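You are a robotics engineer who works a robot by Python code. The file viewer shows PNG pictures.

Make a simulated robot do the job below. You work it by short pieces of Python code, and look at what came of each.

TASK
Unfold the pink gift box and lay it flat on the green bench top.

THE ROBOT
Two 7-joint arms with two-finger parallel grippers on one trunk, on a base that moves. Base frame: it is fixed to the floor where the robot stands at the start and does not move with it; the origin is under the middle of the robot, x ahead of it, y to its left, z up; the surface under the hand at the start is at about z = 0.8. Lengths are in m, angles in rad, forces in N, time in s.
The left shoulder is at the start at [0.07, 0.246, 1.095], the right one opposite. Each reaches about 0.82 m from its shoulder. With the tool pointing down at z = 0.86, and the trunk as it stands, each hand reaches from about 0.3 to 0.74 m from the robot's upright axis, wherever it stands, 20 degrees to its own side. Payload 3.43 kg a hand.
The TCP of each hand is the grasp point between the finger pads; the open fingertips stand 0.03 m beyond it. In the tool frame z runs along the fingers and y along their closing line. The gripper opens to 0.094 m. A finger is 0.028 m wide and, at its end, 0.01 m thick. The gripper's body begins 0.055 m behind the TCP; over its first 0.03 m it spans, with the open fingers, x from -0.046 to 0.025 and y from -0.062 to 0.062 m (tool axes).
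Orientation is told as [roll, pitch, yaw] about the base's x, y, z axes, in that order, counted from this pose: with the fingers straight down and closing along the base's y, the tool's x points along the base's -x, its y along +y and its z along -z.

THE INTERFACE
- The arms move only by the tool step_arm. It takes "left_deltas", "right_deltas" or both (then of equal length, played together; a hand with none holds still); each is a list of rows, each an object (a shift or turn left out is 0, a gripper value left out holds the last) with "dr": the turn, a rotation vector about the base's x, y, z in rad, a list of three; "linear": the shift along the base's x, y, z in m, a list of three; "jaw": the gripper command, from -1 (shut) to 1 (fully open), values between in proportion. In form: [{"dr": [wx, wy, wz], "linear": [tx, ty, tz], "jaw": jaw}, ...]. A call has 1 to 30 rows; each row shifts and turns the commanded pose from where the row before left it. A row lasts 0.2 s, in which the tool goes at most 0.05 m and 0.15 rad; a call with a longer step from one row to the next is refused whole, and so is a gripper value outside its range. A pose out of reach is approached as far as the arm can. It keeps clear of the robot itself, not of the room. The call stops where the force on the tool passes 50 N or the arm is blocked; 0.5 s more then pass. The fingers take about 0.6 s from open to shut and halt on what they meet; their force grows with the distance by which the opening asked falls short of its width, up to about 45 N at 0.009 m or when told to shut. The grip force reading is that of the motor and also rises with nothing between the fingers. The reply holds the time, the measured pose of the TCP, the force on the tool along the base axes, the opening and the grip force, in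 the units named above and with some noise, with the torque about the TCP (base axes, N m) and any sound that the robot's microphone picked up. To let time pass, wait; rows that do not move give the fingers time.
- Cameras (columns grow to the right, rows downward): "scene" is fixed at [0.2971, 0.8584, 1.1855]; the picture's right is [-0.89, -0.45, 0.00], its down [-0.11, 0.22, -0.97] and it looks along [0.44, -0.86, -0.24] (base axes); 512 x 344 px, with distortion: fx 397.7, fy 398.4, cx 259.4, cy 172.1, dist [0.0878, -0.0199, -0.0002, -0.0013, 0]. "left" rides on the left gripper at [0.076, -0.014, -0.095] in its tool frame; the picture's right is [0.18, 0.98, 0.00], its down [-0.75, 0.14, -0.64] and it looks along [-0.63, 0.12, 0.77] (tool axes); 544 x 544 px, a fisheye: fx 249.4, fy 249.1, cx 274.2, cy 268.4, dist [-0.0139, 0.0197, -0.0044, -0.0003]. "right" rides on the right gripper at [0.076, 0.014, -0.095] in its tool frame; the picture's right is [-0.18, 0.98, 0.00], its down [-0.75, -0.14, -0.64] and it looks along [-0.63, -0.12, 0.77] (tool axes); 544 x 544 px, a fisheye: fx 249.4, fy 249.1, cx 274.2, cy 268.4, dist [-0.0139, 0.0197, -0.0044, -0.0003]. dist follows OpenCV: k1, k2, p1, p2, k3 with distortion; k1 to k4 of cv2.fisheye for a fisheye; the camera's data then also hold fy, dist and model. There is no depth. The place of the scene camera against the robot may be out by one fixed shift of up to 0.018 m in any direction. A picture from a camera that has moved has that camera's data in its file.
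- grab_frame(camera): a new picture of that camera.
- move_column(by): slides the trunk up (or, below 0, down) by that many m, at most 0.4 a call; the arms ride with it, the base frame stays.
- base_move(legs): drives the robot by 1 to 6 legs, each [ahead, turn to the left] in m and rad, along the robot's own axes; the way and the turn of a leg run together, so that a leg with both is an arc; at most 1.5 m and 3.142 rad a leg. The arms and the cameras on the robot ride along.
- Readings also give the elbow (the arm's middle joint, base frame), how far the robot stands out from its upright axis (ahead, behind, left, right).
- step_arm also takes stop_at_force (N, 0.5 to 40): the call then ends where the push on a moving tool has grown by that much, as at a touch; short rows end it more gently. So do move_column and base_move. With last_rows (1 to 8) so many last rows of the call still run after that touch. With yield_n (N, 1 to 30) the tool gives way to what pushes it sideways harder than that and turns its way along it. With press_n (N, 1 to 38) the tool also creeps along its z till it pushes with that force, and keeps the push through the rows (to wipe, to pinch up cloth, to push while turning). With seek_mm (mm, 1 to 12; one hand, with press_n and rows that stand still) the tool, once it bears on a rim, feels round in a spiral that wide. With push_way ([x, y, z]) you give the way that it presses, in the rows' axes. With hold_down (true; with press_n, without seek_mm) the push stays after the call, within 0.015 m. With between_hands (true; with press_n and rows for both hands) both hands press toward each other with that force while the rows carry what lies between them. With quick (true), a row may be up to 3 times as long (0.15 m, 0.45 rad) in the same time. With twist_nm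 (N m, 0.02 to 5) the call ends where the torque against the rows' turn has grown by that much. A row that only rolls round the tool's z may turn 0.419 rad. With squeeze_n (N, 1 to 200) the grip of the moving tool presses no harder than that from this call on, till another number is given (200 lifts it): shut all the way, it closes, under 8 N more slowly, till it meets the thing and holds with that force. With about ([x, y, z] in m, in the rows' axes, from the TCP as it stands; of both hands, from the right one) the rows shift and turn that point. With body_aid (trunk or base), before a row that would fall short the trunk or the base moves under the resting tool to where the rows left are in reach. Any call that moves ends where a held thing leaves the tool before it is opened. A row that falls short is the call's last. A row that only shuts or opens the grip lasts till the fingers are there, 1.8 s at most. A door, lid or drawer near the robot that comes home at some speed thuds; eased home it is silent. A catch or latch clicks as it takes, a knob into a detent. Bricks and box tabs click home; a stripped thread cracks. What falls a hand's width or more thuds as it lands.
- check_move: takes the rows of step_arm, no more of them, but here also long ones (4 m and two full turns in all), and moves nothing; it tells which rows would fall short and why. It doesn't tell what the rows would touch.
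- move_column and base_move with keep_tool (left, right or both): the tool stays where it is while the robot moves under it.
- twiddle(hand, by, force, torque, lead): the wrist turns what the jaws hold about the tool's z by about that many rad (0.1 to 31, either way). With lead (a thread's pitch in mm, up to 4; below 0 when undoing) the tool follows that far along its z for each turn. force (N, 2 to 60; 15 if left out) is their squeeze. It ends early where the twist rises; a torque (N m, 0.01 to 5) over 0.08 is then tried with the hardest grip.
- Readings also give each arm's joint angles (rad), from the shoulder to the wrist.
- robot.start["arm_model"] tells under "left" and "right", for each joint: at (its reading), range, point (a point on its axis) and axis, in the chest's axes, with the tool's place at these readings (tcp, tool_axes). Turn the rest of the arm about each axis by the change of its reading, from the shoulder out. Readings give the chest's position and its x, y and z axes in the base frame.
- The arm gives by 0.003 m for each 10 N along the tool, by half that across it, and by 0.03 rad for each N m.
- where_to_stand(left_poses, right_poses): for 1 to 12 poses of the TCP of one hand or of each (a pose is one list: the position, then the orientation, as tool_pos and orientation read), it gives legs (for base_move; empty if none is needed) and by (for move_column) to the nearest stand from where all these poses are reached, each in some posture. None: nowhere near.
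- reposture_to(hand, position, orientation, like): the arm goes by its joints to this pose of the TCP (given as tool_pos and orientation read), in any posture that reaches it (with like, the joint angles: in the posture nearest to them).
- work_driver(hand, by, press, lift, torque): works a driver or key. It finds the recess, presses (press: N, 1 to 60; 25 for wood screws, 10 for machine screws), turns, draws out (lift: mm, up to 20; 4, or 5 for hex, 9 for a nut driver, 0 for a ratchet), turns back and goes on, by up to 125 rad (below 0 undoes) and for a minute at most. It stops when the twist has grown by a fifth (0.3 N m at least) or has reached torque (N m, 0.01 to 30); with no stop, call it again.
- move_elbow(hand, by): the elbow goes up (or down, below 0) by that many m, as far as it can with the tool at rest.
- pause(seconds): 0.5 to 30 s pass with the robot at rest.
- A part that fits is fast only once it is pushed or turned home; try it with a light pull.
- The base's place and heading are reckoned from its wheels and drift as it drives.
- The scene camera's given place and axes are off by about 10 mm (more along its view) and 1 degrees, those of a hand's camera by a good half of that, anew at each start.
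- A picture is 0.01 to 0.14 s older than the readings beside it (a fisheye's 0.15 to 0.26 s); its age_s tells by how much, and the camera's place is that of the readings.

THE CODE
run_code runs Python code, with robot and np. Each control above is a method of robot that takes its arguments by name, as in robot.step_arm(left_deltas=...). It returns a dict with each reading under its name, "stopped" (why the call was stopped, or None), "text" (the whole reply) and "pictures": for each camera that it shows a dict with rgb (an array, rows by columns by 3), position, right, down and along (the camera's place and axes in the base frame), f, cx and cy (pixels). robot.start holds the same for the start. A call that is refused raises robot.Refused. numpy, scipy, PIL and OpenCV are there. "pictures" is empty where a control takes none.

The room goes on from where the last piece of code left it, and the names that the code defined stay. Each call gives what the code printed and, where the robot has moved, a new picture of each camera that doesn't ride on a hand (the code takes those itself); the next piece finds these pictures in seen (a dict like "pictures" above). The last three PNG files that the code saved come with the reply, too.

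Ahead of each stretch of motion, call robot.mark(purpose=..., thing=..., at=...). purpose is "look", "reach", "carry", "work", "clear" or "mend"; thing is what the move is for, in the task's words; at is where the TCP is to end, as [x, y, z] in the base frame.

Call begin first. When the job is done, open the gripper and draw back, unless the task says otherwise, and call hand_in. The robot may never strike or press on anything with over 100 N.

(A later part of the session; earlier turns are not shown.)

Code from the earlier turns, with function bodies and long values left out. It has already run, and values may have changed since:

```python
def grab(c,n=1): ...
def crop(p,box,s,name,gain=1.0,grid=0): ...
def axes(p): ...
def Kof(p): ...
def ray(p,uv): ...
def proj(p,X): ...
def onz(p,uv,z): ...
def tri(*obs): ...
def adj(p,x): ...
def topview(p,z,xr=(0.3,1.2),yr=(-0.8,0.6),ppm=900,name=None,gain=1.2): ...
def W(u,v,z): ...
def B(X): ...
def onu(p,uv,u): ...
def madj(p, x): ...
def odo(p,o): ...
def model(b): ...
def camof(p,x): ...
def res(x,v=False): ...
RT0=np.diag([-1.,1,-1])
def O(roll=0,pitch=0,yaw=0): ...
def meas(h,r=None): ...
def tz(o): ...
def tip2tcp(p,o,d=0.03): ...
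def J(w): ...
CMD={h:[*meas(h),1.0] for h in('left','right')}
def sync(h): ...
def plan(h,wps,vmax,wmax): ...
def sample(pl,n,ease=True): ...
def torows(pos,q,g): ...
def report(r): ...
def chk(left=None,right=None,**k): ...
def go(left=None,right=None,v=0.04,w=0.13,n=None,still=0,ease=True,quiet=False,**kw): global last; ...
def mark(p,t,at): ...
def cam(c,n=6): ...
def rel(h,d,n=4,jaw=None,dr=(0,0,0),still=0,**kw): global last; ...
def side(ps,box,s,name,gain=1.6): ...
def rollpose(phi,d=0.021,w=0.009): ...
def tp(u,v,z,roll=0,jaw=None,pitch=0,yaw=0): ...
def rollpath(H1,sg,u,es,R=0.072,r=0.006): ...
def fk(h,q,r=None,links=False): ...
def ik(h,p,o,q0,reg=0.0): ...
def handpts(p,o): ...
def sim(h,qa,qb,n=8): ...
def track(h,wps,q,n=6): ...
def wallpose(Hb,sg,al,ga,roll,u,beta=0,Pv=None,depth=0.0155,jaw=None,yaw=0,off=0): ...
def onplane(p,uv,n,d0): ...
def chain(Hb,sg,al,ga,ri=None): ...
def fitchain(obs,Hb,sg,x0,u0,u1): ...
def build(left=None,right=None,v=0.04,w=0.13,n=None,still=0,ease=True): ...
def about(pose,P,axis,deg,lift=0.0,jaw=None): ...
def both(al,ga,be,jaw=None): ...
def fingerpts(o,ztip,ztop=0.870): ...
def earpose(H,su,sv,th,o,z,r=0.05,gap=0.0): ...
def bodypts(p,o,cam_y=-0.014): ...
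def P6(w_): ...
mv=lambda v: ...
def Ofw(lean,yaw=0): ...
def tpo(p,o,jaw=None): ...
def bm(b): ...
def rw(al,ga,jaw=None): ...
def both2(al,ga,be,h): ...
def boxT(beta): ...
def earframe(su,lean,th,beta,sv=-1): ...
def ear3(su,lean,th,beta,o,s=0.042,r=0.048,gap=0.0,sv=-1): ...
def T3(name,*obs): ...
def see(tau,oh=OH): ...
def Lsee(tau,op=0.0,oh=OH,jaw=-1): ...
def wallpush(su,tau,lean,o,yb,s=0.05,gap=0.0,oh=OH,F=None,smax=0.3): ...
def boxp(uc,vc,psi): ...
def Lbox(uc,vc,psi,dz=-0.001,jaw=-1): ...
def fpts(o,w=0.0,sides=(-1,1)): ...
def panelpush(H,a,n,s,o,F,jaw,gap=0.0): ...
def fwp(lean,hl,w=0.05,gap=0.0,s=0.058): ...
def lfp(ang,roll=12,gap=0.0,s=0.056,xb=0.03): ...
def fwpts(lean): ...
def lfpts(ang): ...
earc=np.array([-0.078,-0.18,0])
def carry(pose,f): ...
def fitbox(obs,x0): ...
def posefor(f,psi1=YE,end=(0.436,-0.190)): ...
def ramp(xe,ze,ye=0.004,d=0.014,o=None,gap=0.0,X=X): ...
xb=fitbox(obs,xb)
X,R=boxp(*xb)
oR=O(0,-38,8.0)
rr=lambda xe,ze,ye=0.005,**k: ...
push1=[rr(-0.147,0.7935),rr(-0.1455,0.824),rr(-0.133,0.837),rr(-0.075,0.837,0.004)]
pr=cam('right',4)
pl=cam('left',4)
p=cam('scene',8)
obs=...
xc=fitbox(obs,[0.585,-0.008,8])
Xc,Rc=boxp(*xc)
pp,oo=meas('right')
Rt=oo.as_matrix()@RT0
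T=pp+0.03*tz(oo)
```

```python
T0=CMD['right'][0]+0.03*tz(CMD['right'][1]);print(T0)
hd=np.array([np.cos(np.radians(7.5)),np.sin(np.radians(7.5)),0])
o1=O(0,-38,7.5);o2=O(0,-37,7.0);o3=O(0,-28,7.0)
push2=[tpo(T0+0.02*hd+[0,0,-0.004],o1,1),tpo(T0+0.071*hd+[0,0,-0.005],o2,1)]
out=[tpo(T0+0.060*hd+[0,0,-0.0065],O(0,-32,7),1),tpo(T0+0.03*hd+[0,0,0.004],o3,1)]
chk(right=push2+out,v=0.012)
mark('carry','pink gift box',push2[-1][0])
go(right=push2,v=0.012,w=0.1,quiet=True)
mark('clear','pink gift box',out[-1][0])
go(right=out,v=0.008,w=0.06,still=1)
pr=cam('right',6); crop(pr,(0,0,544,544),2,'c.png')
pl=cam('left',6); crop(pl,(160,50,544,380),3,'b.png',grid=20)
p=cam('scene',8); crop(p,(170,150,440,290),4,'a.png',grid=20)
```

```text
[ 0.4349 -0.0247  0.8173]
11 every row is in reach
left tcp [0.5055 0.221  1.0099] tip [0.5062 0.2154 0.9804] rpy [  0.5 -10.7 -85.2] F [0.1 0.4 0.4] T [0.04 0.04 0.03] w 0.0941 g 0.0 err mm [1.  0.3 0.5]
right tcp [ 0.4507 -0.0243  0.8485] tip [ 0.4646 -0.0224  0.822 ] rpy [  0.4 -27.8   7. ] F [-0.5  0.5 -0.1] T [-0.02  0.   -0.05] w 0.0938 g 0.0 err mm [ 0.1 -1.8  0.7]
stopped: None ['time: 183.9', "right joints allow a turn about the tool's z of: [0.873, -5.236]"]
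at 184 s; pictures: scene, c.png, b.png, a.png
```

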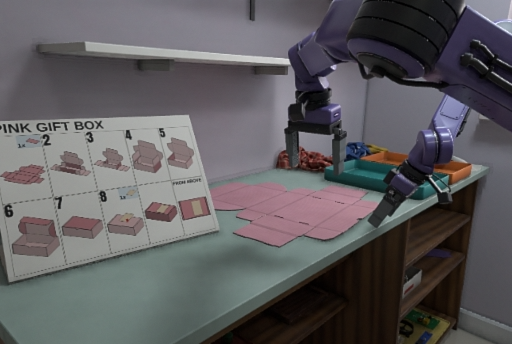

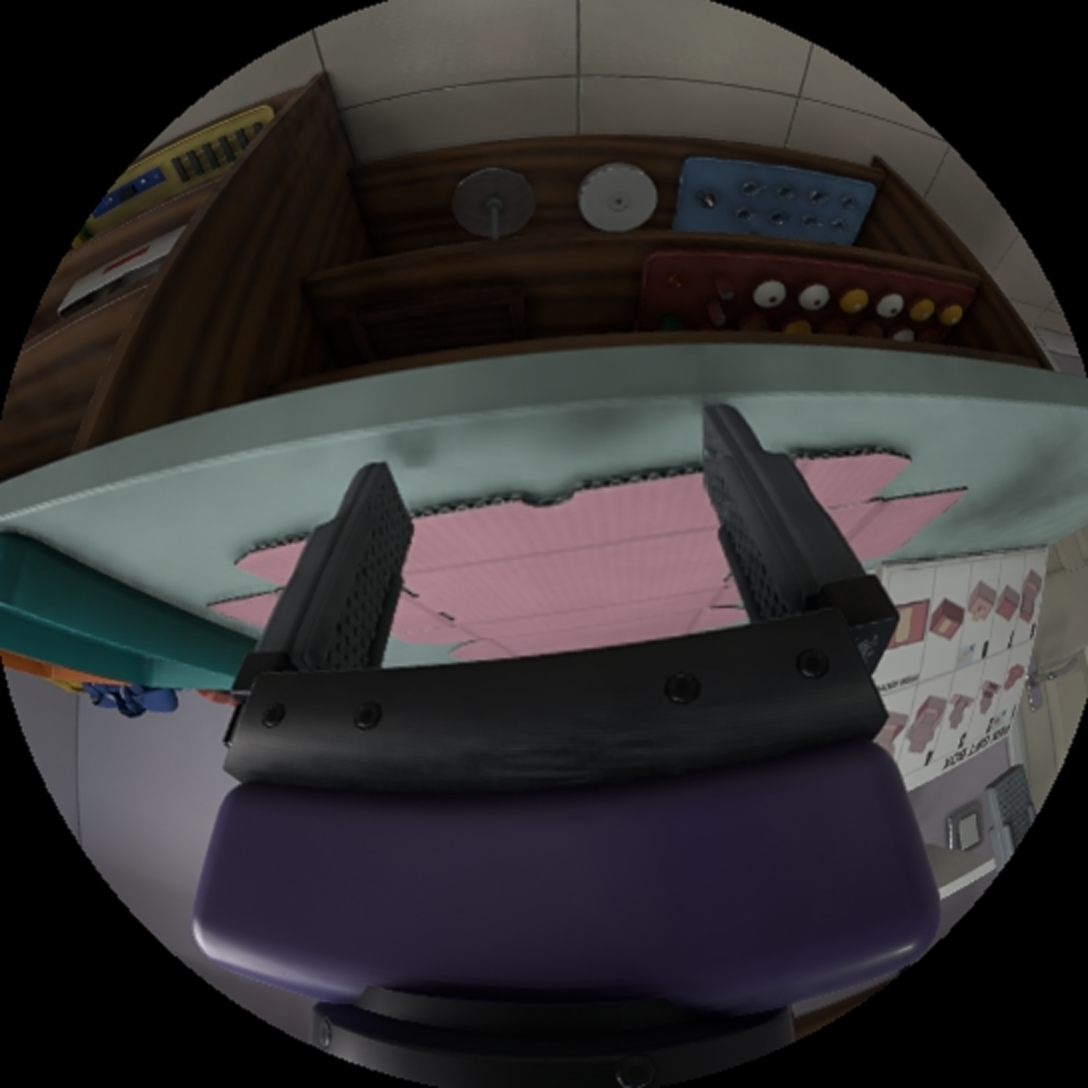

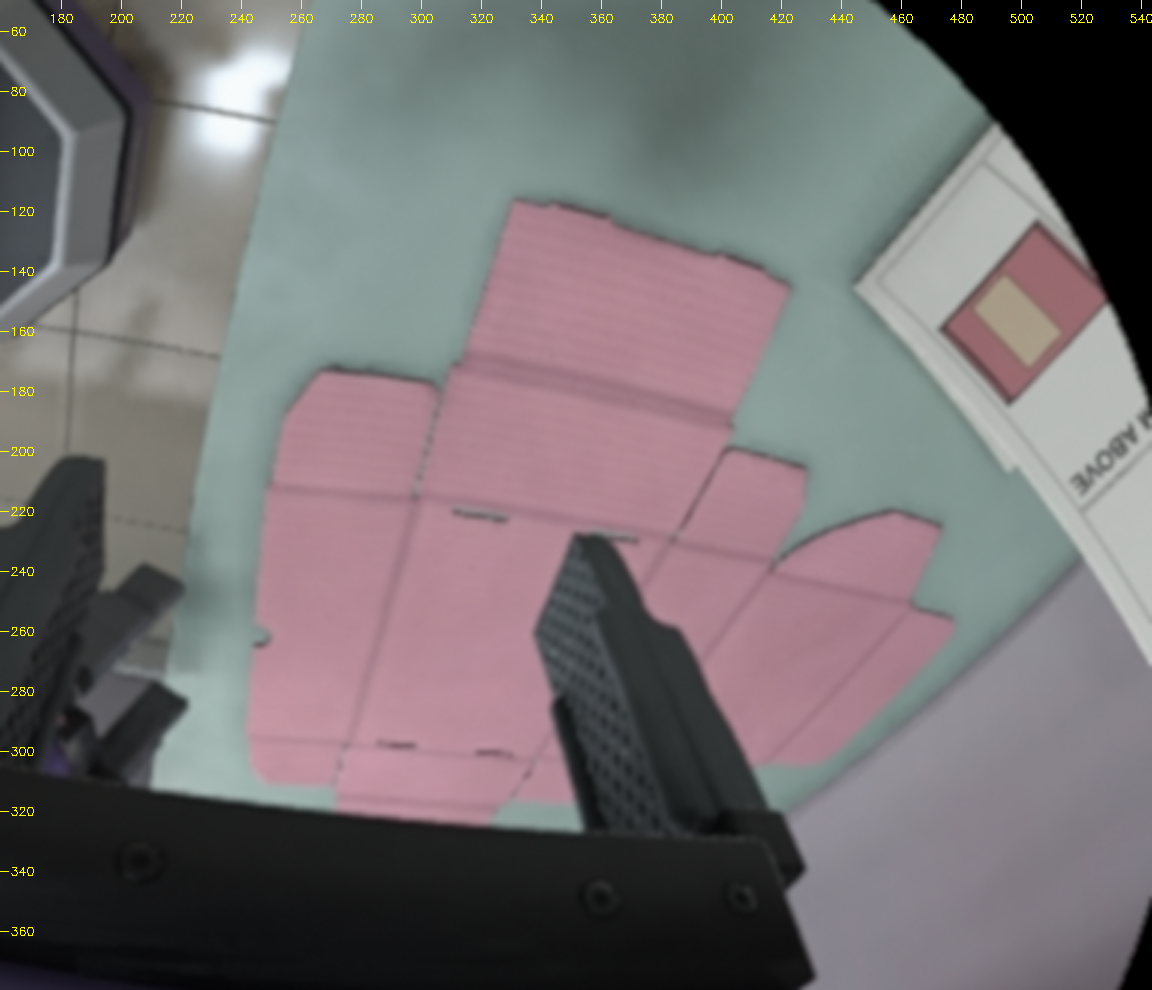

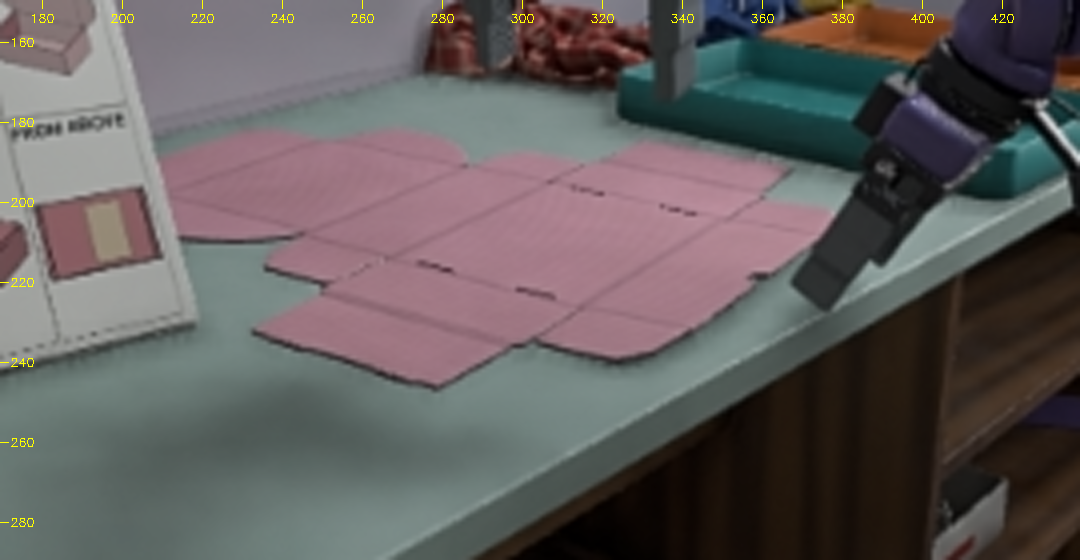

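```python
for nm,a_,b_ in(('L tip front',(279,245.7),(331,116)),('L tip back',(233,232.3),(423,145)),('L ridge front',(299,235.5),(312,171)),('L ridge back',(251,222.3),(404,191)),('front crease L',(314.5,226),(299,215)),('back crease L',(266,214),(385,230.5)),('lid crease L',(245,207.7),(418,239)),('front wall L',(343,231.5),(249,212)),('front crease R',(351,203.7),(274.5,299.5)),('L front ear tip',(324.5,239),(268,172.5))):
    T3(nm,(p,a_),(pl,b_))
T3('R tip front',(p,(367.7,191.5)),(pr,(103.5,302.5)))
print('sheet corner',B(onz(p,(218.5,230.5),0.7987)))
end=[tpo((0.445,-0.07,0.88),O(3,-20,5),1),tpo((0.43,-0.17,0.96),O(6,-10,0),1)]
chk(right=end,v=0.04)
mark('clear','pink gift box',end[-1][0])
go(right=end,v=0.035,w=0.12,still=2)
pr=cam('right',6); crop(pr,(0,0,544,544),2,'c.png')
p=cam('scene',8); crop(p,(150,130,490,290),3,'a.png')
s0=robot.start['pictures']['scene'];crop(s0,(0,0,512,344),2,'b.png')
```

```text
L tip front [0.5624 0.2533 0.7994] [array([0.8, 0.1]), array([ 1.4, -0.3])]
L tip back [0.6941 0.2679 0.7966] [array([0.6, 0.3]), array([1.2, 0.1])]
L ridge front [0.5667 0.1741 0.7991] [array([ 0.6, -0. ]), array([ 1. , -0.4])]
L ridge back [0.7069 0.1921 0.7985] [array([0.4, 0.2]), array([0.7, 0. ])]
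front crease L [0.5739 0.0997 0.8007] [array([ 0.6, -0.1]), array([ 0.9, -0.4])]
back crease L [0.7245 0.1118 0.796 ] [array([0.8, 0.2]), array([ 1.4, -0. ])]
lid crease L [0.7997 0.117  0.7964] [array([0.9, 0.5]), array([1.4, 0.2])]
front wall L [0.5011 0.0869 0.8037] [array([ 0.4, -0.2]), array([ 0.5, -0.4])]
front crease R [ 0.5991 -0.1272  0.8031] [array([ 1. , -0.6]), array([ 1.1, -1.1])]
L front ear tip [0.5107 0.1552 0.8015] [array([-0.3,  0. ]), array([-0.5,  0.2])]
R tip front [ 0.6242 -0.2723  0.8057] [array([ 0.1, -0.6]), array([ 0.3, -1.3])]
sheet corner [0.7259 0.2879 0.7987]
7 every row is in reach
left tcp [0.5056 0.221  1.01  ] tip [0.5063 0.2155 0.9805] rpy [  0.5 -10.7 -85.2] F [ 0.5  0.4 -0.3] T [ 0.02 -0.02  0.02] w 0.0941 g 0.0 err mm [1.1 0.3 0.6]
right tcp [ 0.4254 -0.1757  0.9887] tip [ 0.4306 -0.1723  0.9594] rpy [  6.4 -10.1   0.4] F [-0.5  0.4 -0.7] T [ 0.04 -0.03  0.01] w 0.0938 g 0.0 err mm [ 0.5 -2.6 -0.7]
stopped: None ['time: 186.0', "right joints allow a turn about the tool's z of: [1.92, -4.712]"]
at 186 s; pictures: scene, c.png, a.png, b.png
```

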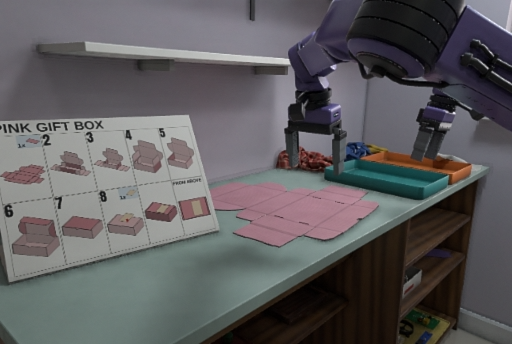

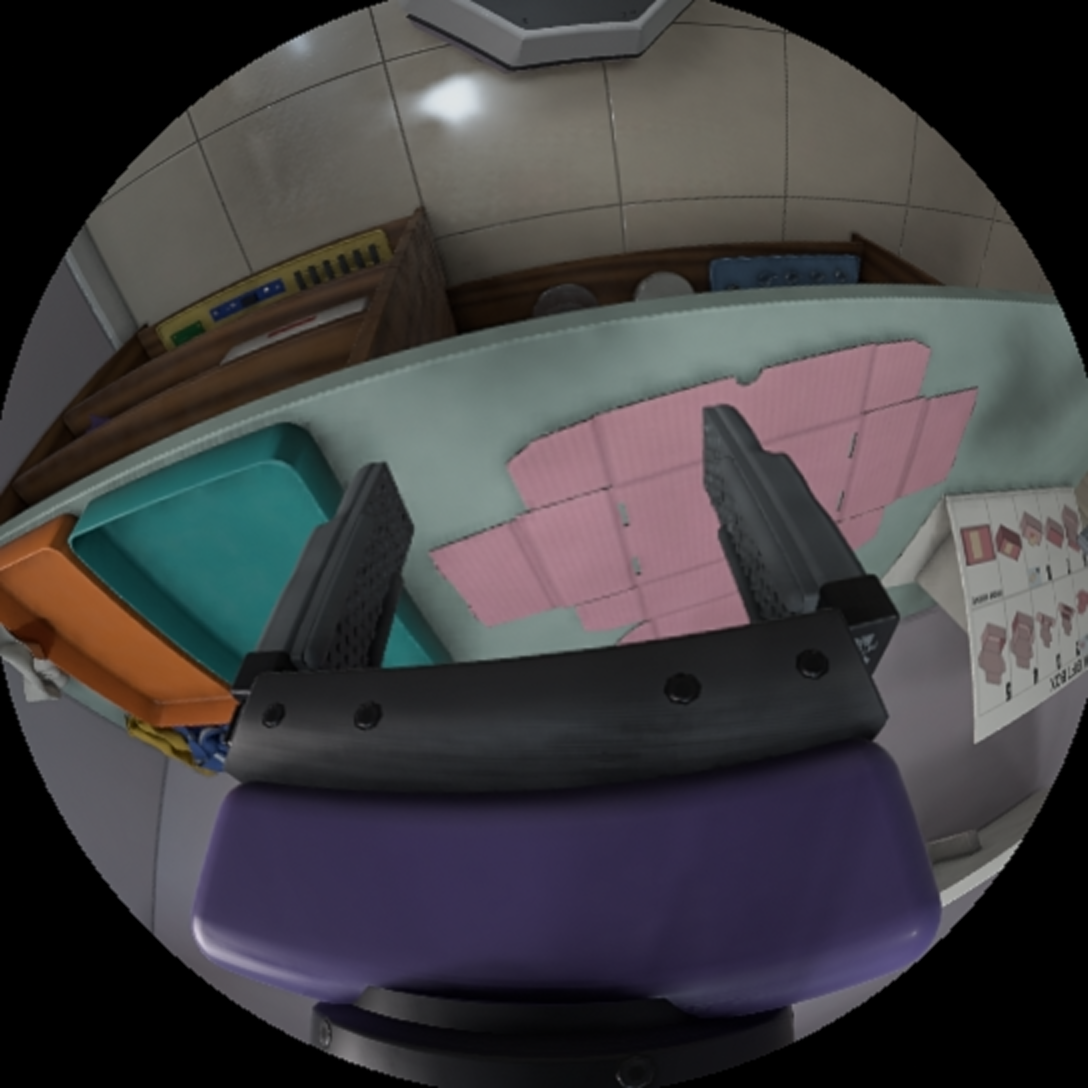

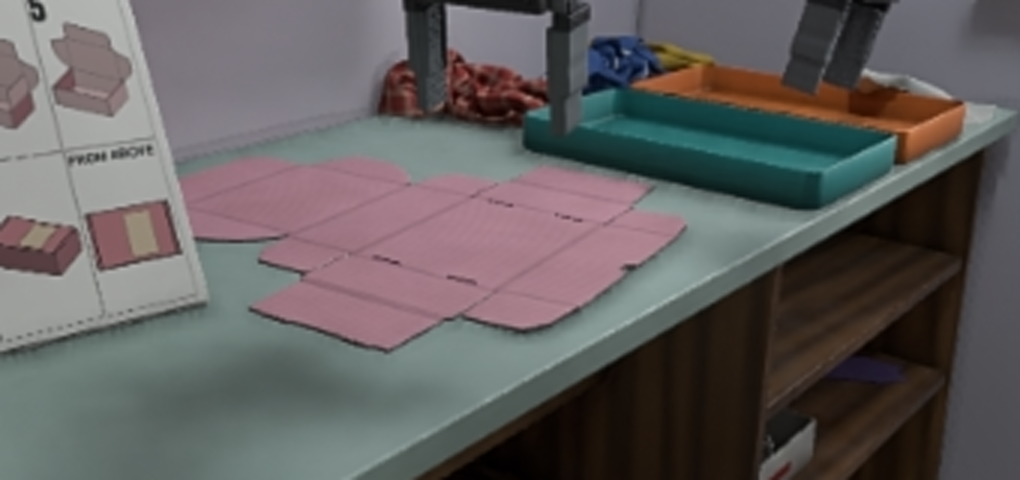

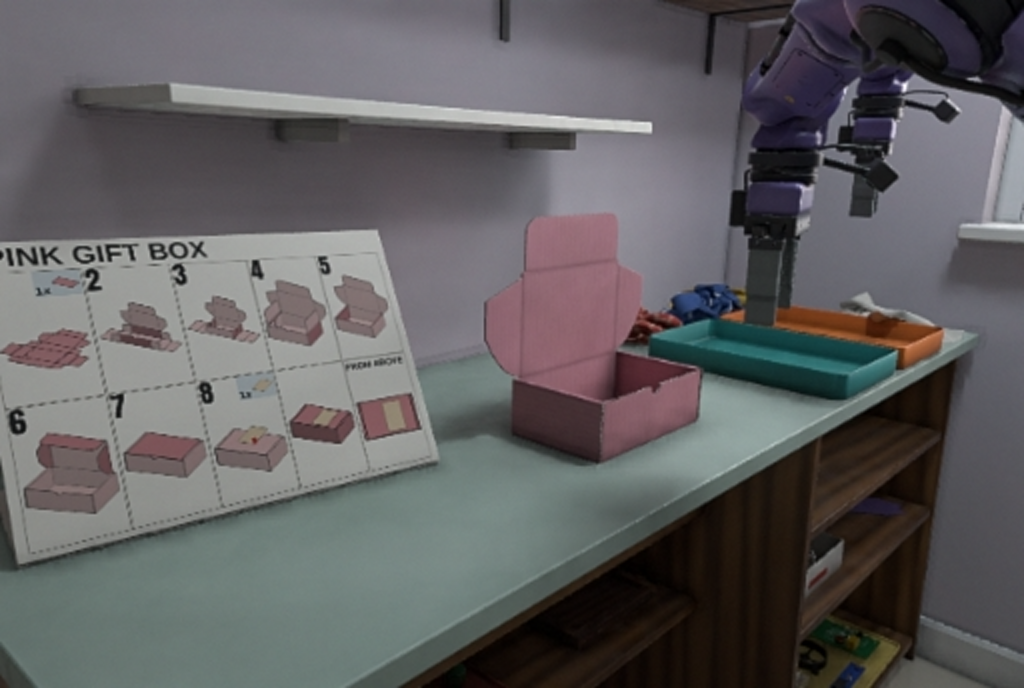

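Request:
hand_in()

```text
Handed in.
```

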